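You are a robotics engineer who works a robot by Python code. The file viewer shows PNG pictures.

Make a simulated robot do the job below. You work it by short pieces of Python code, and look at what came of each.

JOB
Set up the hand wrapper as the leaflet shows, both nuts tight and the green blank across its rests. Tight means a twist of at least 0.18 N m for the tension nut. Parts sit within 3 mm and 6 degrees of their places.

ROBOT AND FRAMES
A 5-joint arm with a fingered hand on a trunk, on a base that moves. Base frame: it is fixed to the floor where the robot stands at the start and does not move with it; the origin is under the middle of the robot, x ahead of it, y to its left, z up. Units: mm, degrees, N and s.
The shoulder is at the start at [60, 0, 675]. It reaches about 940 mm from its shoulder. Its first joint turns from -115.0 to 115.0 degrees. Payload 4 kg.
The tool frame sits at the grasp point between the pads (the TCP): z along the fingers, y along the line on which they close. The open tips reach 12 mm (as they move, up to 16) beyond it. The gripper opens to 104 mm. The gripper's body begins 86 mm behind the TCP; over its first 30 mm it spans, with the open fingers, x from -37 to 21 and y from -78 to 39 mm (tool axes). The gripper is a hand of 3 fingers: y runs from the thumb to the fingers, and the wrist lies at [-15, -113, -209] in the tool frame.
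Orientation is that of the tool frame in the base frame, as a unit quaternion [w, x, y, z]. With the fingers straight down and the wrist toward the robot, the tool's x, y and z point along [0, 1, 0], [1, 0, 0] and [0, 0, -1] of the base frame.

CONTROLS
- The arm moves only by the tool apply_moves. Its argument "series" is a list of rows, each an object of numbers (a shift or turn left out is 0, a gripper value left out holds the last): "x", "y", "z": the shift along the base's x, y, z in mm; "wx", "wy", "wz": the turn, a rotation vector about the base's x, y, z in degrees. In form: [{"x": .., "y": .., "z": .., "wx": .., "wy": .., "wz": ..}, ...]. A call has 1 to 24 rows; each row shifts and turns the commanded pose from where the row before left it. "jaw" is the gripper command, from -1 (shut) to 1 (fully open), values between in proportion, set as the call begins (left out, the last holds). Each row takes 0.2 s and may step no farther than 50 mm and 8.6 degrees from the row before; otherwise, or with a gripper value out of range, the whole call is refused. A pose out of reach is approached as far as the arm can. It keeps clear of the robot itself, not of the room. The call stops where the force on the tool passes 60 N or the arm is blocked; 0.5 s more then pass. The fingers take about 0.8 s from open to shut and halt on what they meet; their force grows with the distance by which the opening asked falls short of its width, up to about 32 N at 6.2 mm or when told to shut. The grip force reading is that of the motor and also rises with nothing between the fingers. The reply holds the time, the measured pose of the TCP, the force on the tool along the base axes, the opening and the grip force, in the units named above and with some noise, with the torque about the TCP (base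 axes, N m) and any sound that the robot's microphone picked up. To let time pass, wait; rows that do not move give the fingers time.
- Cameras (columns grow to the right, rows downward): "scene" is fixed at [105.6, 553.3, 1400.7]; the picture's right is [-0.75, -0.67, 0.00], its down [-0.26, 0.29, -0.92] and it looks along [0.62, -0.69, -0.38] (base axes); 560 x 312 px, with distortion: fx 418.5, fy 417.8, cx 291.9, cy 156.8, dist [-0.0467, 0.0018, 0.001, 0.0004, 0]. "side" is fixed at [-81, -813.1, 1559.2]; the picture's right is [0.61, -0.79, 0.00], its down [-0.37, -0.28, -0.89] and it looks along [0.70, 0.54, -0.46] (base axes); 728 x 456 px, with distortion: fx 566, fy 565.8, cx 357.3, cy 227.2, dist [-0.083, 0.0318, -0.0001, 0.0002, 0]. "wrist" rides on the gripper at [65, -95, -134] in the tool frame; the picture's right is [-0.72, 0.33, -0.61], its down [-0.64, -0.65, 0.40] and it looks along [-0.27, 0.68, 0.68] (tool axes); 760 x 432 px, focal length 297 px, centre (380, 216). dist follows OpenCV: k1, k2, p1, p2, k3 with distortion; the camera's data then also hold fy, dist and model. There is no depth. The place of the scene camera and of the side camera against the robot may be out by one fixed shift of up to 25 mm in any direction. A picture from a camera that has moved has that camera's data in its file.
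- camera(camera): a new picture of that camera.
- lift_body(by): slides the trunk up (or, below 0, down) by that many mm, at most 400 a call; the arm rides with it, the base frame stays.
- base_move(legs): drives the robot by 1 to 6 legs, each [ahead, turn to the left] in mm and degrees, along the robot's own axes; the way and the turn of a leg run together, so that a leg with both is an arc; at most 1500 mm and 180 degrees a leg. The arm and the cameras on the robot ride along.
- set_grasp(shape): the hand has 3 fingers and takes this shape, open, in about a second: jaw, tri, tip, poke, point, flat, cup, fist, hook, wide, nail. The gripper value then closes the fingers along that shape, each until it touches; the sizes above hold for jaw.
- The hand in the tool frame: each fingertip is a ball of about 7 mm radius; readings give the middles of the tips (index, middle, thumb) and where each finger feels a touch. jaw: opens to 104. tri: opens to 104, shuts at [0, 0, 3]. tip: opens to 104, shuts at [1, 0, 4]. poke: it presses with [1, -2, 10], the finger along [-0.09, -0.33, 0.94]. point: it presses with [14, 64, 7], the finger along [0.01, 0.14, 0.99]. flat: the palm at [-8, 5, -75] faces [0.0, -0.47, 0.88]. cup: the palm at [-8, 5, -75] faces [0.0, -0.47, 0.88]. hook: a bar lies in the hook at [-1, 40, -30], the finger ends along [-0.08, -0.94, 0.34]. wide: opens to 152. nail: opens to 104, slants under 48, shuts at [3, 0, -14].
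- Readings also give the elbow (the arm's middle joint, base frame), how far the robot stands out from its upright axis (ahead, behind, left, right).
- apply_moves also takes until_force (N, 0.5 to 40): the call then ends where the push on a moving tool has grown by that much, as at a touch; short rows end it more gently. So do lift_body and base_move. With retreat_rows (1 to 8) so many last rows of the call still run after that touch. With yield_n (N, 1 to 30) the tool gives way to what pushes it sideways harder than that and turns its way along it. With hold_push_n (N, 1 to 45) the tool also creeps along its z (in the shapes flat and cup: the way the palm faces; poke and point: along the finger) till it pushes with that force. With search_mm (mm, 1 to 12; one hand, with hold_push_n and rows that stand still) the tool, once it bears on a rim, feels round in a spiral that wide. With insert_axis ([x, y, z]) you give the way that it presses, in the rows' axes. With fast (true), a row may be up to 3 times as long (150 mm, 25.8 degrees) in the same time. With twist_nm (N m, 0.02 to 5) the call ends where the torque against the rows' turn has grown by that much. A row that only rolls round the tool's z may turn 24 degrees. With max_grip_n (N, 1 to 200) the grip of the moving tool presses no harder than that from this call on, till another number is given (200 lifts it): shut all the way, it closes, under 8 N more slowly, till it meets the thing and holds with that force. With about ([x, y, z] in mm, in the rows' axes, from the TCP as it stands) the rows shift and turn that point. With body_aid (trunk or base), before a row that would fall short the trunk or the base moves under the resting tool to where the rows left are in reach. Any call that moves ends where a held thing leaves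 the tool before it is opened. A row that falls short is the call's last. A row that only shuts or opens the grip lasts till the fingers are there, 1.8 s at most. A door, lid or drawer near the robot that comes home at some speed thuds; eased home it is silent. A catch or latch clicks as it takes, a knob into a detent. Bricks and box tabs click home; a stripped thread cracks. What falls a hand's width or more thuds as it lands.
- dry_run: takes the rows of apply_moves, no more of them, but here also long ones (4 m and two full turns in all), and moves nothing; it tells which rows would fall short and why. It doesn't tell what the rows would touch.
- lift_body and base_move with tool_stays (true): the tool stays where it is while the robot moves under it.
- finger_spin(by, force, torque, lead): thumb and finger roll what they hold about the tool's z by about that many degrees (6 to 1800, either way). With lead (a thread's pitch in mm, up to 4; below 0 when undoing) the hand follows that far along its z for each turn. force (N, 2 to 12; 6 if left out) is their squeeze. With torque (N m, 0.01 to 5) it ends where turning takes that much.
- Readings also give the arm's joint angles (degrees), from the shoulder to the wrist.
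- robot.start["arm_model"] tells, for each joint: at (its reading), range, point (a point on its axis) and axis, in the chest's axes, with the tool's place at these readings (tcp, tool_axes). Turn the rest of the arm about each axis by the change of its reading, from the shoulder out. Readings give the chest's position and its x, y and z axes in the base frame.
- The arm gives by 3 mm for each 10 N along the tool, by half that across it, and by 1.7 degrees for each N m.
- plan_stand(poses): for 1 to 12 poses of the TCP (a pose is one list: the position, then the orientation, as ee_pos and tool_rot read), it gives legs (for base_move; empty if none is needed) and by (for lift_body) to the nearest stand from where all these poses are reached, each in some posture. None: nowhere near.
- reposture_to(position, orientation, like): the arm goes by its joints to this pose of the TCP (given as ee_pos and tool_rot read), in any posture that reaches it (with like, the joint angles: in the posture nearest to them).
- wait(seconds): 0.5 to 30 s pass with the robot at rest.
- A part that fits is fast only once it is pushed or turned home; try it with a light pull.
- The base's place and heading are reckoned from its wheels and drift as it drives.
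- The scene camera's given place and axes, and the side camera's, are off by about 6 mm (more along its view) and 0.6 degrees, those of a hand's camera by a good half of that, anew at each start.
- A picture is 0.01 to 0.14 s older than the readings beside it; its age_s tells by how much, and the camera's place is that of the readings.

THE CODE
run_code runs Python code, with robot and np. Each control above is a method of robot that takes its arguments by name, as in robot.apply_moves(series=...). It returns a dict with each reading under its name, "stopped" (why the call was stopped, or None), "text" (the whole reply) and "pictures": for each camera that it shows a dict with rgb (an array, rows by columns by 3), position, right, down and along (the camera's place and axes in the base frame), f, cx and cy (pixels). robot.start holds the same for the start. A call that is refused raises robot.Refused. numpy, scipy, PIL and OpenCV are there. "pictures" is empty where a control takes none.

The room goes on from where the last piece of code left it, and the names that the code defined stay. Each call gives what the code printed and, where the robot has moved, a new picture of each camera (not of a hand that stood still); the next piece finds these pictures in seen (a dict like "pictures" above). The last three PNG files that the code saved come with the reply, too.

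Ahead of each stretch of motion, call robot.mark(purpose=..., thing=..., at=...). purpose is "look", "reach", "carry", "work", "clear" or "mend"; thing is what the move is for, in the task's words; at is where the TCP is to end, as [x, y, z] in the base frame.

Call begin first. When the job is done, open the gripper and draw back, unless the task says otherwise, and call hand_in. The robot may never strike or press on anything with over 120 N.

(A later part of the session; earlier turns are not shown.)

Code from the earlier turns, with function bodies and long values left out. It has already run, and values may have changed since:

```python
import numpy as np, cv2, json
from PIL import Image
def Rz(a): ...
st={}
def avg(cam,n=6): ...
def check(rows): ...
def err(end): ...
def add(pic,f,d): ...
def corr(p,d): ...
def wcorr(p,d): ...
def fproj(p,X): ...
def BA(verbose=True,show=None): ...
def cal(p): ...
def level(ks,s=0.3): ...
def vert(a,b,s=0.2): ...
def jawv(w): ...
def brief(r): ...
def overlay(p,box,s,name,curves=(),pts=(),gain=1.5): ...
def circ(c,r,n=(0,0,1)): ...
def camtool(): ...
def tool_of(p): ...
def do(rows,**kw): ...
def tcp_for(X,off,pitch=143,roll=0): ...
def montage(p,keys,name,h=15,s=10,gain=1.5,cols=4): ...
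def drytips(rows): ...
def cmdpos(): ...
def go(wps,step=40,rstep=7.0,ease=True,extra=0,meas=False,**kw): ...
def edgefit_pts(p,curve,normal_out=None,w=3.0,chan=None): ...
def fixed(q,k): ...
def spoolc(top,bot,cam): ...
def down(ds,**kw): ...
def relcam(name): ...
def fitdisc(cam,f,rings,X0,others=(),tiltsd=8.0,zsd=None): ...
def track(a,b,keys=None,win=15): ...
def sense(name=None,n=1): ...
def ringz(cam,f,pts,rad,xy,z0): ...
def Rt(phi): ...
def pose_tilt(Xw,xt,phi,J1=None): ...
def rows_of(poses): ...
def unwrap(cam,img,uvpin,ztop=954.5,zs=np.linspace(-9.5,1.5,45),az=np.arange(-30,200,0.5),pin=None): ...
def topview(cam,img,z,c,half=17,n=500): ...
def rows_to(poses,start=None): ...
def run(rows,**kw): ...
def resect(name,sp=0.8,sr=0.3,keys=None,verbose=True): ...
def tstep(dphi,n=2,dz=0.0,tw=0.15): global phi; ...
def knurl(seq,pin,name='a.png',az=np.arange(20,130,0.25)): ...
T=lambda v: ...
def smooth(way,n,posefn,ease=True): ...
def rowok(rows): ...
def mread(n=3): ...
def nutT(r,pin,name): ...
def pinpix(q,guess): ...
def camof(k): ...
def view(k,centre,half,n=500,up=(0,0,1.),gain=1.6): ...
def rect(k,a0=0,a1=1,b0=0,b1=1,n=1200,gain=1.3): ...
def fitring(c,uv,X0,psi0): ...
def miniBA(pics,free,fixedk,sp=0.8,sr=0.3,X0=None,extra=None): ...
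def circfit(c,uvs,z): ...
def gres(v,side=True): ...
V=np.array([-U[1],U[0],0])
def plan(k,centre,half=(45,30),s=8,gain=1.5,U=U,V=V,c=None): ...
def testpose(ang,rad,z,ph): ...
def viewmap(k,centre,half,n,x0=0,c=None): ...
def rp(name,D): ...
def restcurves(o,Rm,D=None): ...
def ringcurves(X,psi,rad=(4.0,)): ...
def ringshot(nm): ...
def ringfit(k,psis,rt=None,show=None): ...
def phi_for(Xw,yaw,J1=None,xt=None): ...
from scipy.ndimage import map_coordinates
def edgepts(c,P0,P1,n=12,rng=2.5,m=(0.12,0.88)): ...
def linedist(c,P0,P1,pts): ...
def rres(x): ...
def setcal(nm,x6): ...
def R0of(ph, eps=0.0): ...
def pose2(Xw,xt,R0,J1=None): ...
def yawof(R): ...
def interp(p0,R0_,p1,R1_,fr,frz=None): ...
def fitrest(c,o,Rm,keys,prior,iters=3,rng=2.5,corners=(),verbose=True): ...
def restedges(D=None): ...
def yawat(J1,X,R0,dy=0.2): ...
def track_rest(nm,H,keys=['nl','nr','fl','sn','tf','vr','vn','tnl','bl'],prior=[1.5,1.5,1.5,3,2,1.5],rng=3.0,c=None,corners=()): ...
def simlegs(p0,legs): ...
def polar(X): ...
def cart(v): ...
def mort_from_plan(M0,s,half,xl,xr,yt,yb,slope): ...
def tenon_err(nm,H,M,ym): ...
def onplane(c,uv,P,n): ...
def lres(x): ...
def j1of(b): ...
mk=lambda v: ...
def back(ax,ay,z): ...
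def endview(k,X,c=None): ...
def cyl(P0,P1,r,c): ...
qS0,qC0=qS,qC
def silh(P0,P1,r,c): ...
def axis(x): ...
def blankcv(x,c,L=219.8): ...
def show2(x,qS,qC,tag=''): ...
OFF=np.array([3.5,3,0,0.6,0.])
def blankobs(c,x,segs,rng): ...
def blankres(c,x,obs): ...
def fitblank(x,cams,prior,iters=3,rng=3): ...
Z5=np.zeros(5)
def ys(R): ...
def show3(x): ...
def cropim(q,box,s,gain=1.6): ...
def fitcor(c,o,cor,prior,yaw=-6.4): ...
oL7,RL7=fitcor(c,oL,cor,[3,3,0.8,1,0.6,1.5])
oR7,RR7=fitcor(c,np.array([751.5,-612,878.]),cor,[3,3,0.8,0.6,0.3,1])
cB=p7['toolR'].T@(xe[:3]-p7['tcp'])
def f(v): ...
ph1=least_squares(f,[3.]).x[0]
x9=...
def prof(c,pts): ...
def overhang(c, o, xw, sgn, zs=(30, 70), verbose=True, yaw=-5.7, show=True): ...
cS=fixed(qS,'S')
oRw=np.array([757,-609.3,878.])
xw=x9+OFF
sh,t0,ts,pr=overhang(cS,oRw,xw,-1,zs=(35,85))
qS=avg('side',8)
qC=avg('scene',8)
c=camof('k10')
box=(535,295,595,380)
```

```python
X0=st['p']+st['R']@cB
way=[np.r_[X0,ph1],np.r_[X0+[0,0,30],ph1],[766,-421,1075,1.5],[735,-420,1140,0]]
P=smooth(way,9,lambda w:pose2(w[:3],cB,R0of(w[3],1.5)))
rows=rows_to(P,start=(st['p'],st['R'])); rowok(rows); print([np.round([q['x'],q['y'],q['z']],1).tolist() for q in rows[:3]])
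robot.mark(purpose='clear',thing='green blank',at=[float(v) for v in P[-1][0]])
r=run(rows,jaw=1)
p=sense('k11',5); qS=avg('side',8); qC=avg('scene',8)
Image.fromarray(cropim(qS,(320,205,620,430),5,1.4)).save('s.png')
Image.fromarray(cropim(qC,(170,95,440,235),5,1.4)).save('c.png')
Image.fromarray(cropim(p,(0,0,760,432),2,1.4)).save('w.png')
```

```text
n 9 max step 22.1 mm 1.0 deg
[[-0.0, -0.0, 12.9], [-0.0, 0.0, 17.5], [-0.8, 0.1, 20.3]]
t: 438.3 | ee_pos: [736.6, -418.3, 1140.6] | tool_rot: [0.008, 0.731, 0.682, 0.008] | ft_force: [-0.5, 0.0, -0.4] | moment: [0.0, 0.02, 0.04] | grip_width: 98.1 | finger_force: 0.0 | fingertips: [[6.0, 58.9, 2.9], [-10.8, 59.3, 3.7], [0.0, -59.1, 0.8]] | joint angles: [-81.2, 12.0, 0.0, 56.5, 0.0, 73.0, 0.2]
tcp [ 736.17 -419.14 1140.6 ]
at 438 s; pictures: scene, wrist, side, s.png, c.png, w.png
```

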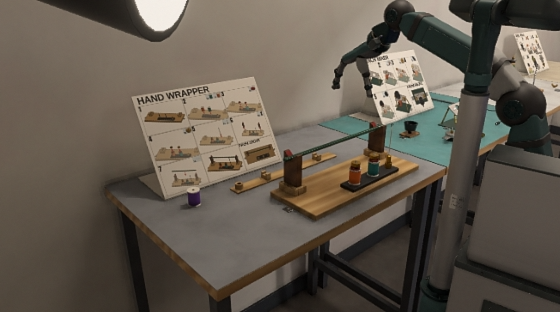

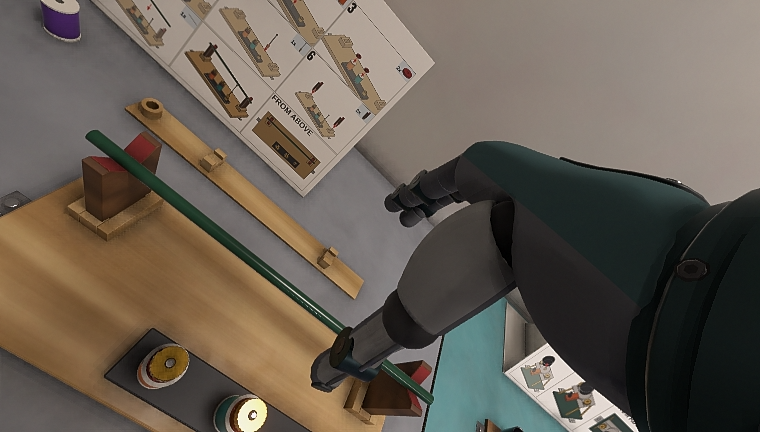

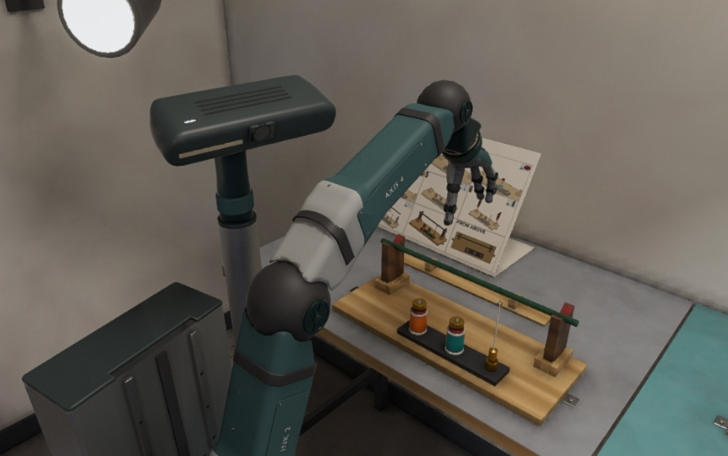

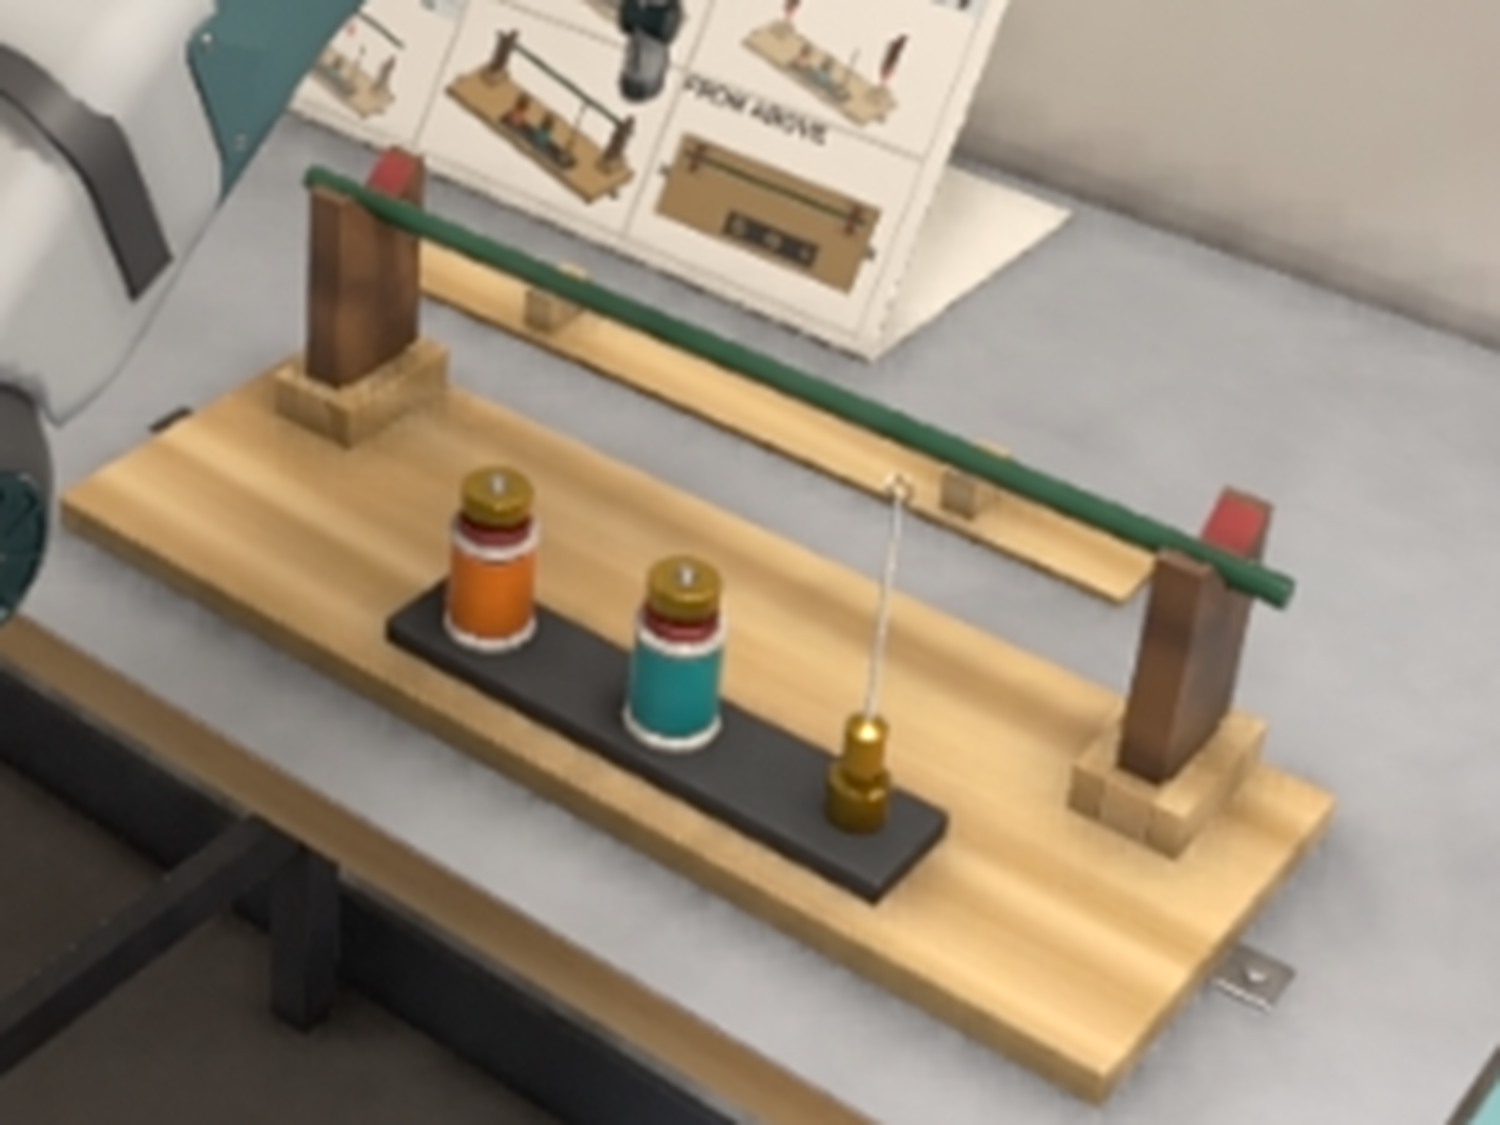

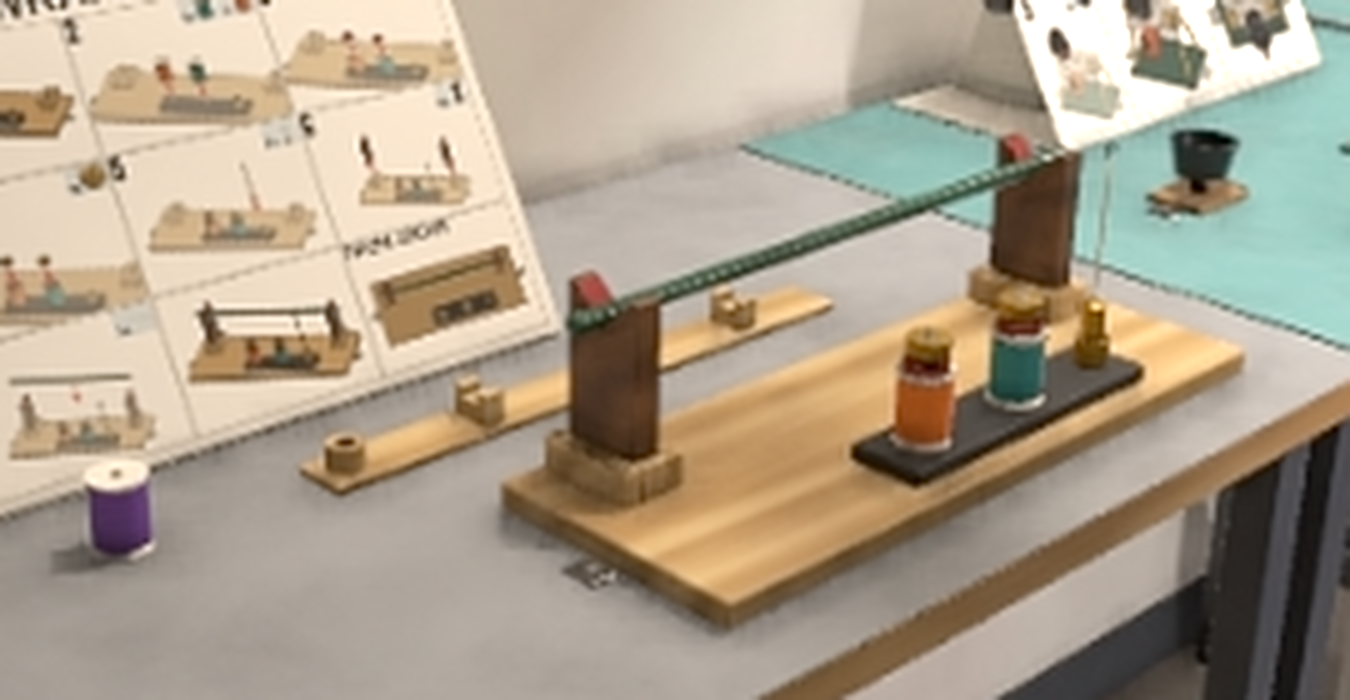

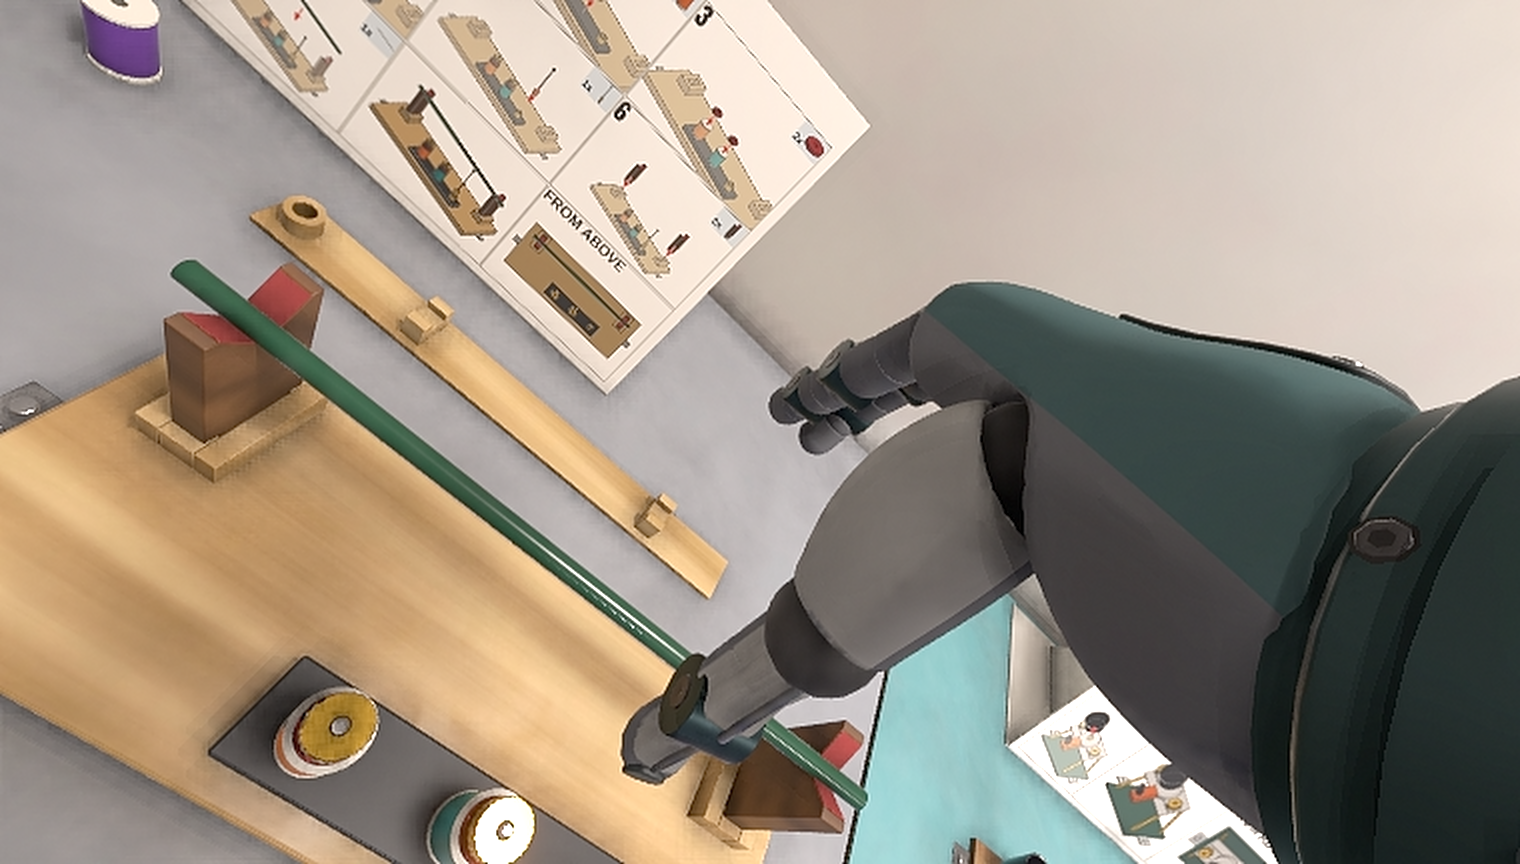

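```python
c=camof('k11')
xf=np.r_[772.3,-421.8,980.0,-6.4,0]
xf=fitblank(xf,[(c,[(20,160),(-20,-60),(-150,-175)],Z5,1)],[2,0.1,0.3,1,0.1])
overlay(c,(70,115,180,235),8,'a.png',blankcv(xf,c)+restcurves(oL7,RL7),gain=1.7)
overlay(c,(340,350,450,432),10,'b.png',blankcv(xf,c)+restcurves(oR7,RR7),gain=1.7)
cS=fixed(qS,'S')
xw=np.r_[776.1,-419.6,980.2,-5.7,0]
xw=fitblank(xw,[(cS,[(150,20),(-10,-150)],Z5,0.8)],[0.1,0.1,2,0.05,0.5])
for o,sg in((oRw,-1),(np.array([795.0,-230.5,878.]),1)):
    sh,t0,ts,pr=overhang(cS,o,xw,sg,zs=(35,85)); 
    g=np.gradient(pr); i=np.argmax(g*(np.abs(ts)>212)); end=ts[i]
    print('rest centre t',round(t0+sh,1),'silhouette end',end,'overhang',round(abs(end)-1.5*(1 if sg<0 else 2.1)-abs(t0+sh),1))
overlay(cS,(372,228,417,273),20,'s.png',blankcv(xw,cS)+restcurves(np.array([795.0,-230.5,878.])+sh*V,Rz(-5.7)),gain=1.5)
```

```text
x [ 770.45 -421.8   980.02   -6.42   -0.  ] sd [0.17 0.1  0.3  0.07 0.1 ]
[(20, 0, 0.06), (20, 1, -0.08), (-20, 0, 0.07), (-20, 1, -0.06), (-150, 0, 0.49), (-150, 1, -0.73)]
x [ 776.1  -419.6   979.9    -5.7    -0.04] sd [0.1  0.1  0.17 0.05 0.1 ]
[(150, 0, -0.17), (150, 1, 0.2), (-10, 0, -0.13), (-10, 1, 0.13)]
rest edges shift along v [-0.3  -0.77] blank across 0.17
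rest centre t -191.1 silhouette end -221.5 overhang 28.9
rest edges shift along v [ 0.2  -0.52] blank across -0.03
rest centre t 190.0 silhouette end 224.0 overhang 30.9
at 438 s; pictures: a.png, b.png, s.png
```

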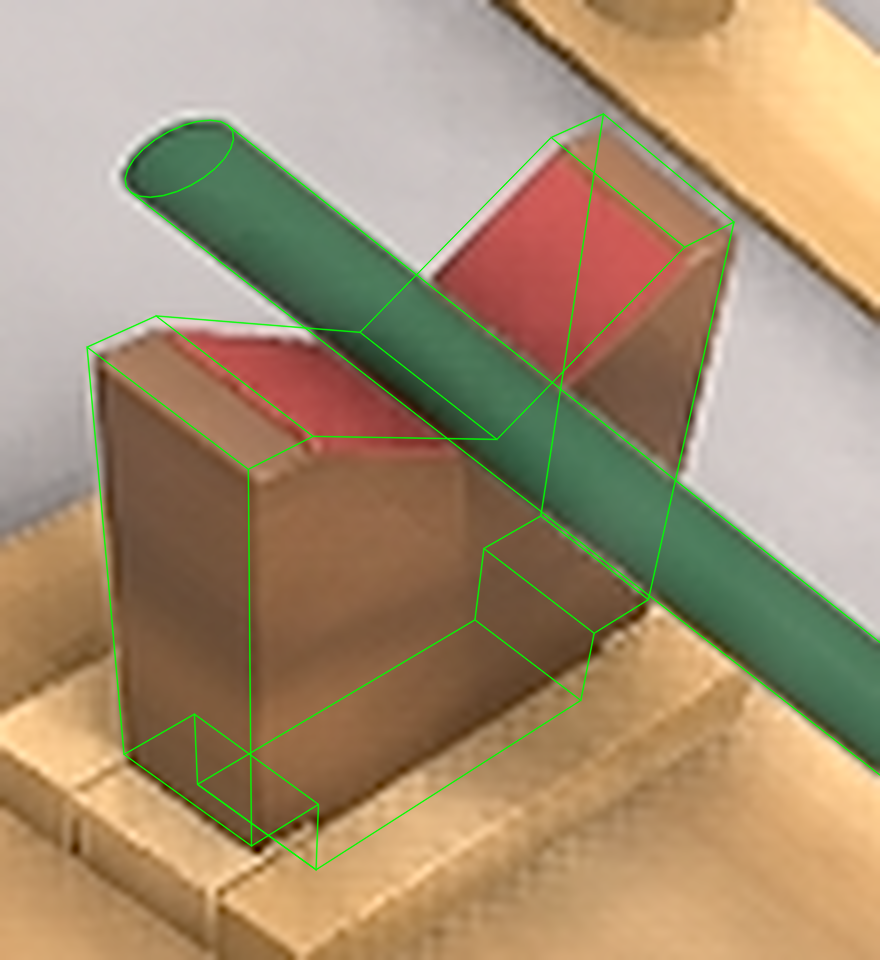

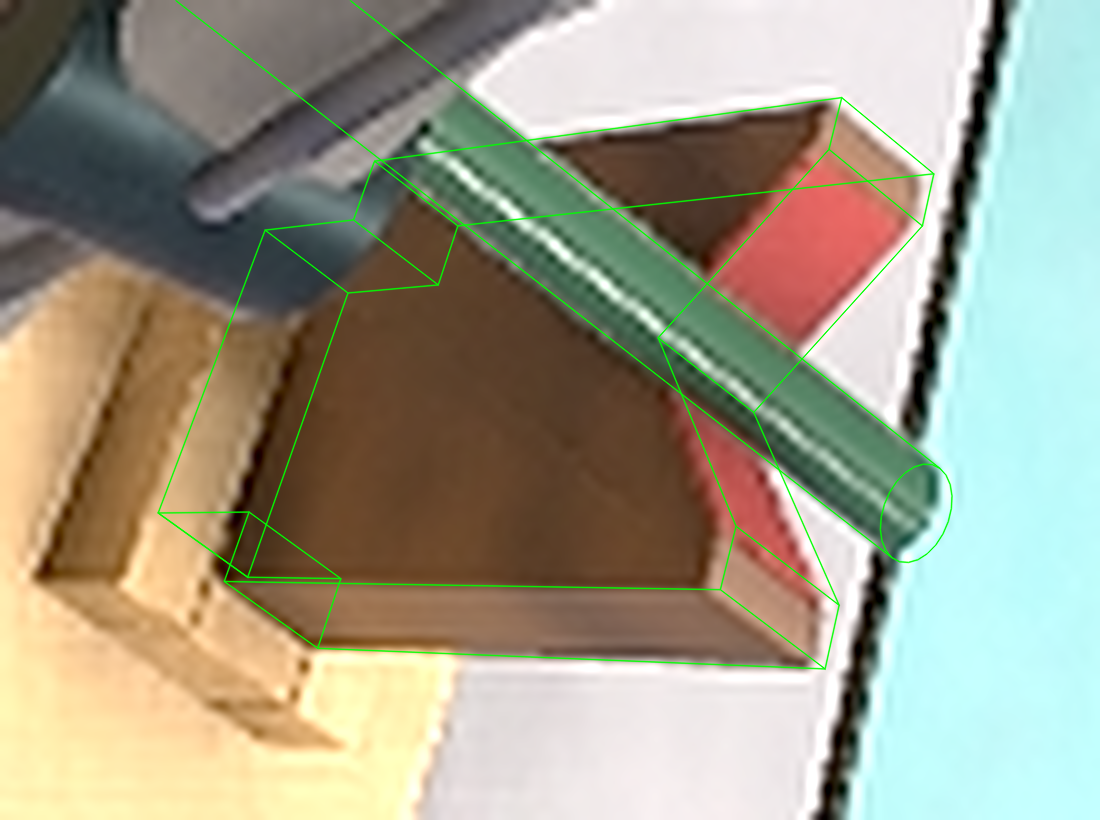

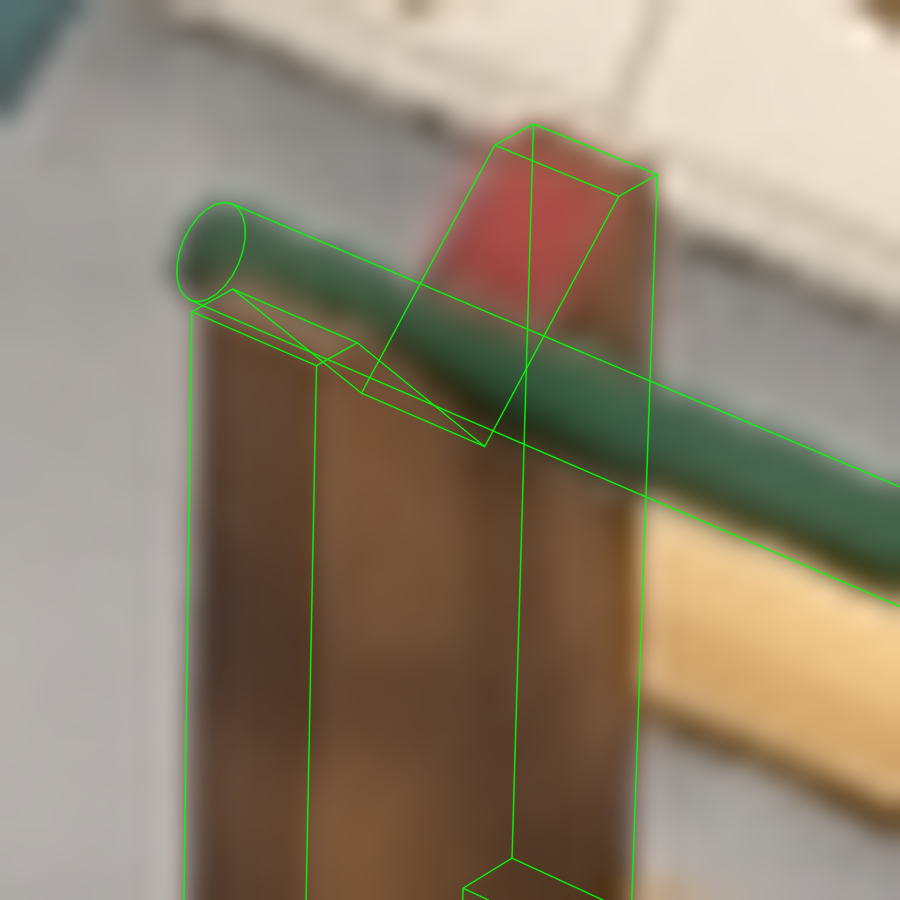

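Request:
hand_in()

```text
Handed in.
```

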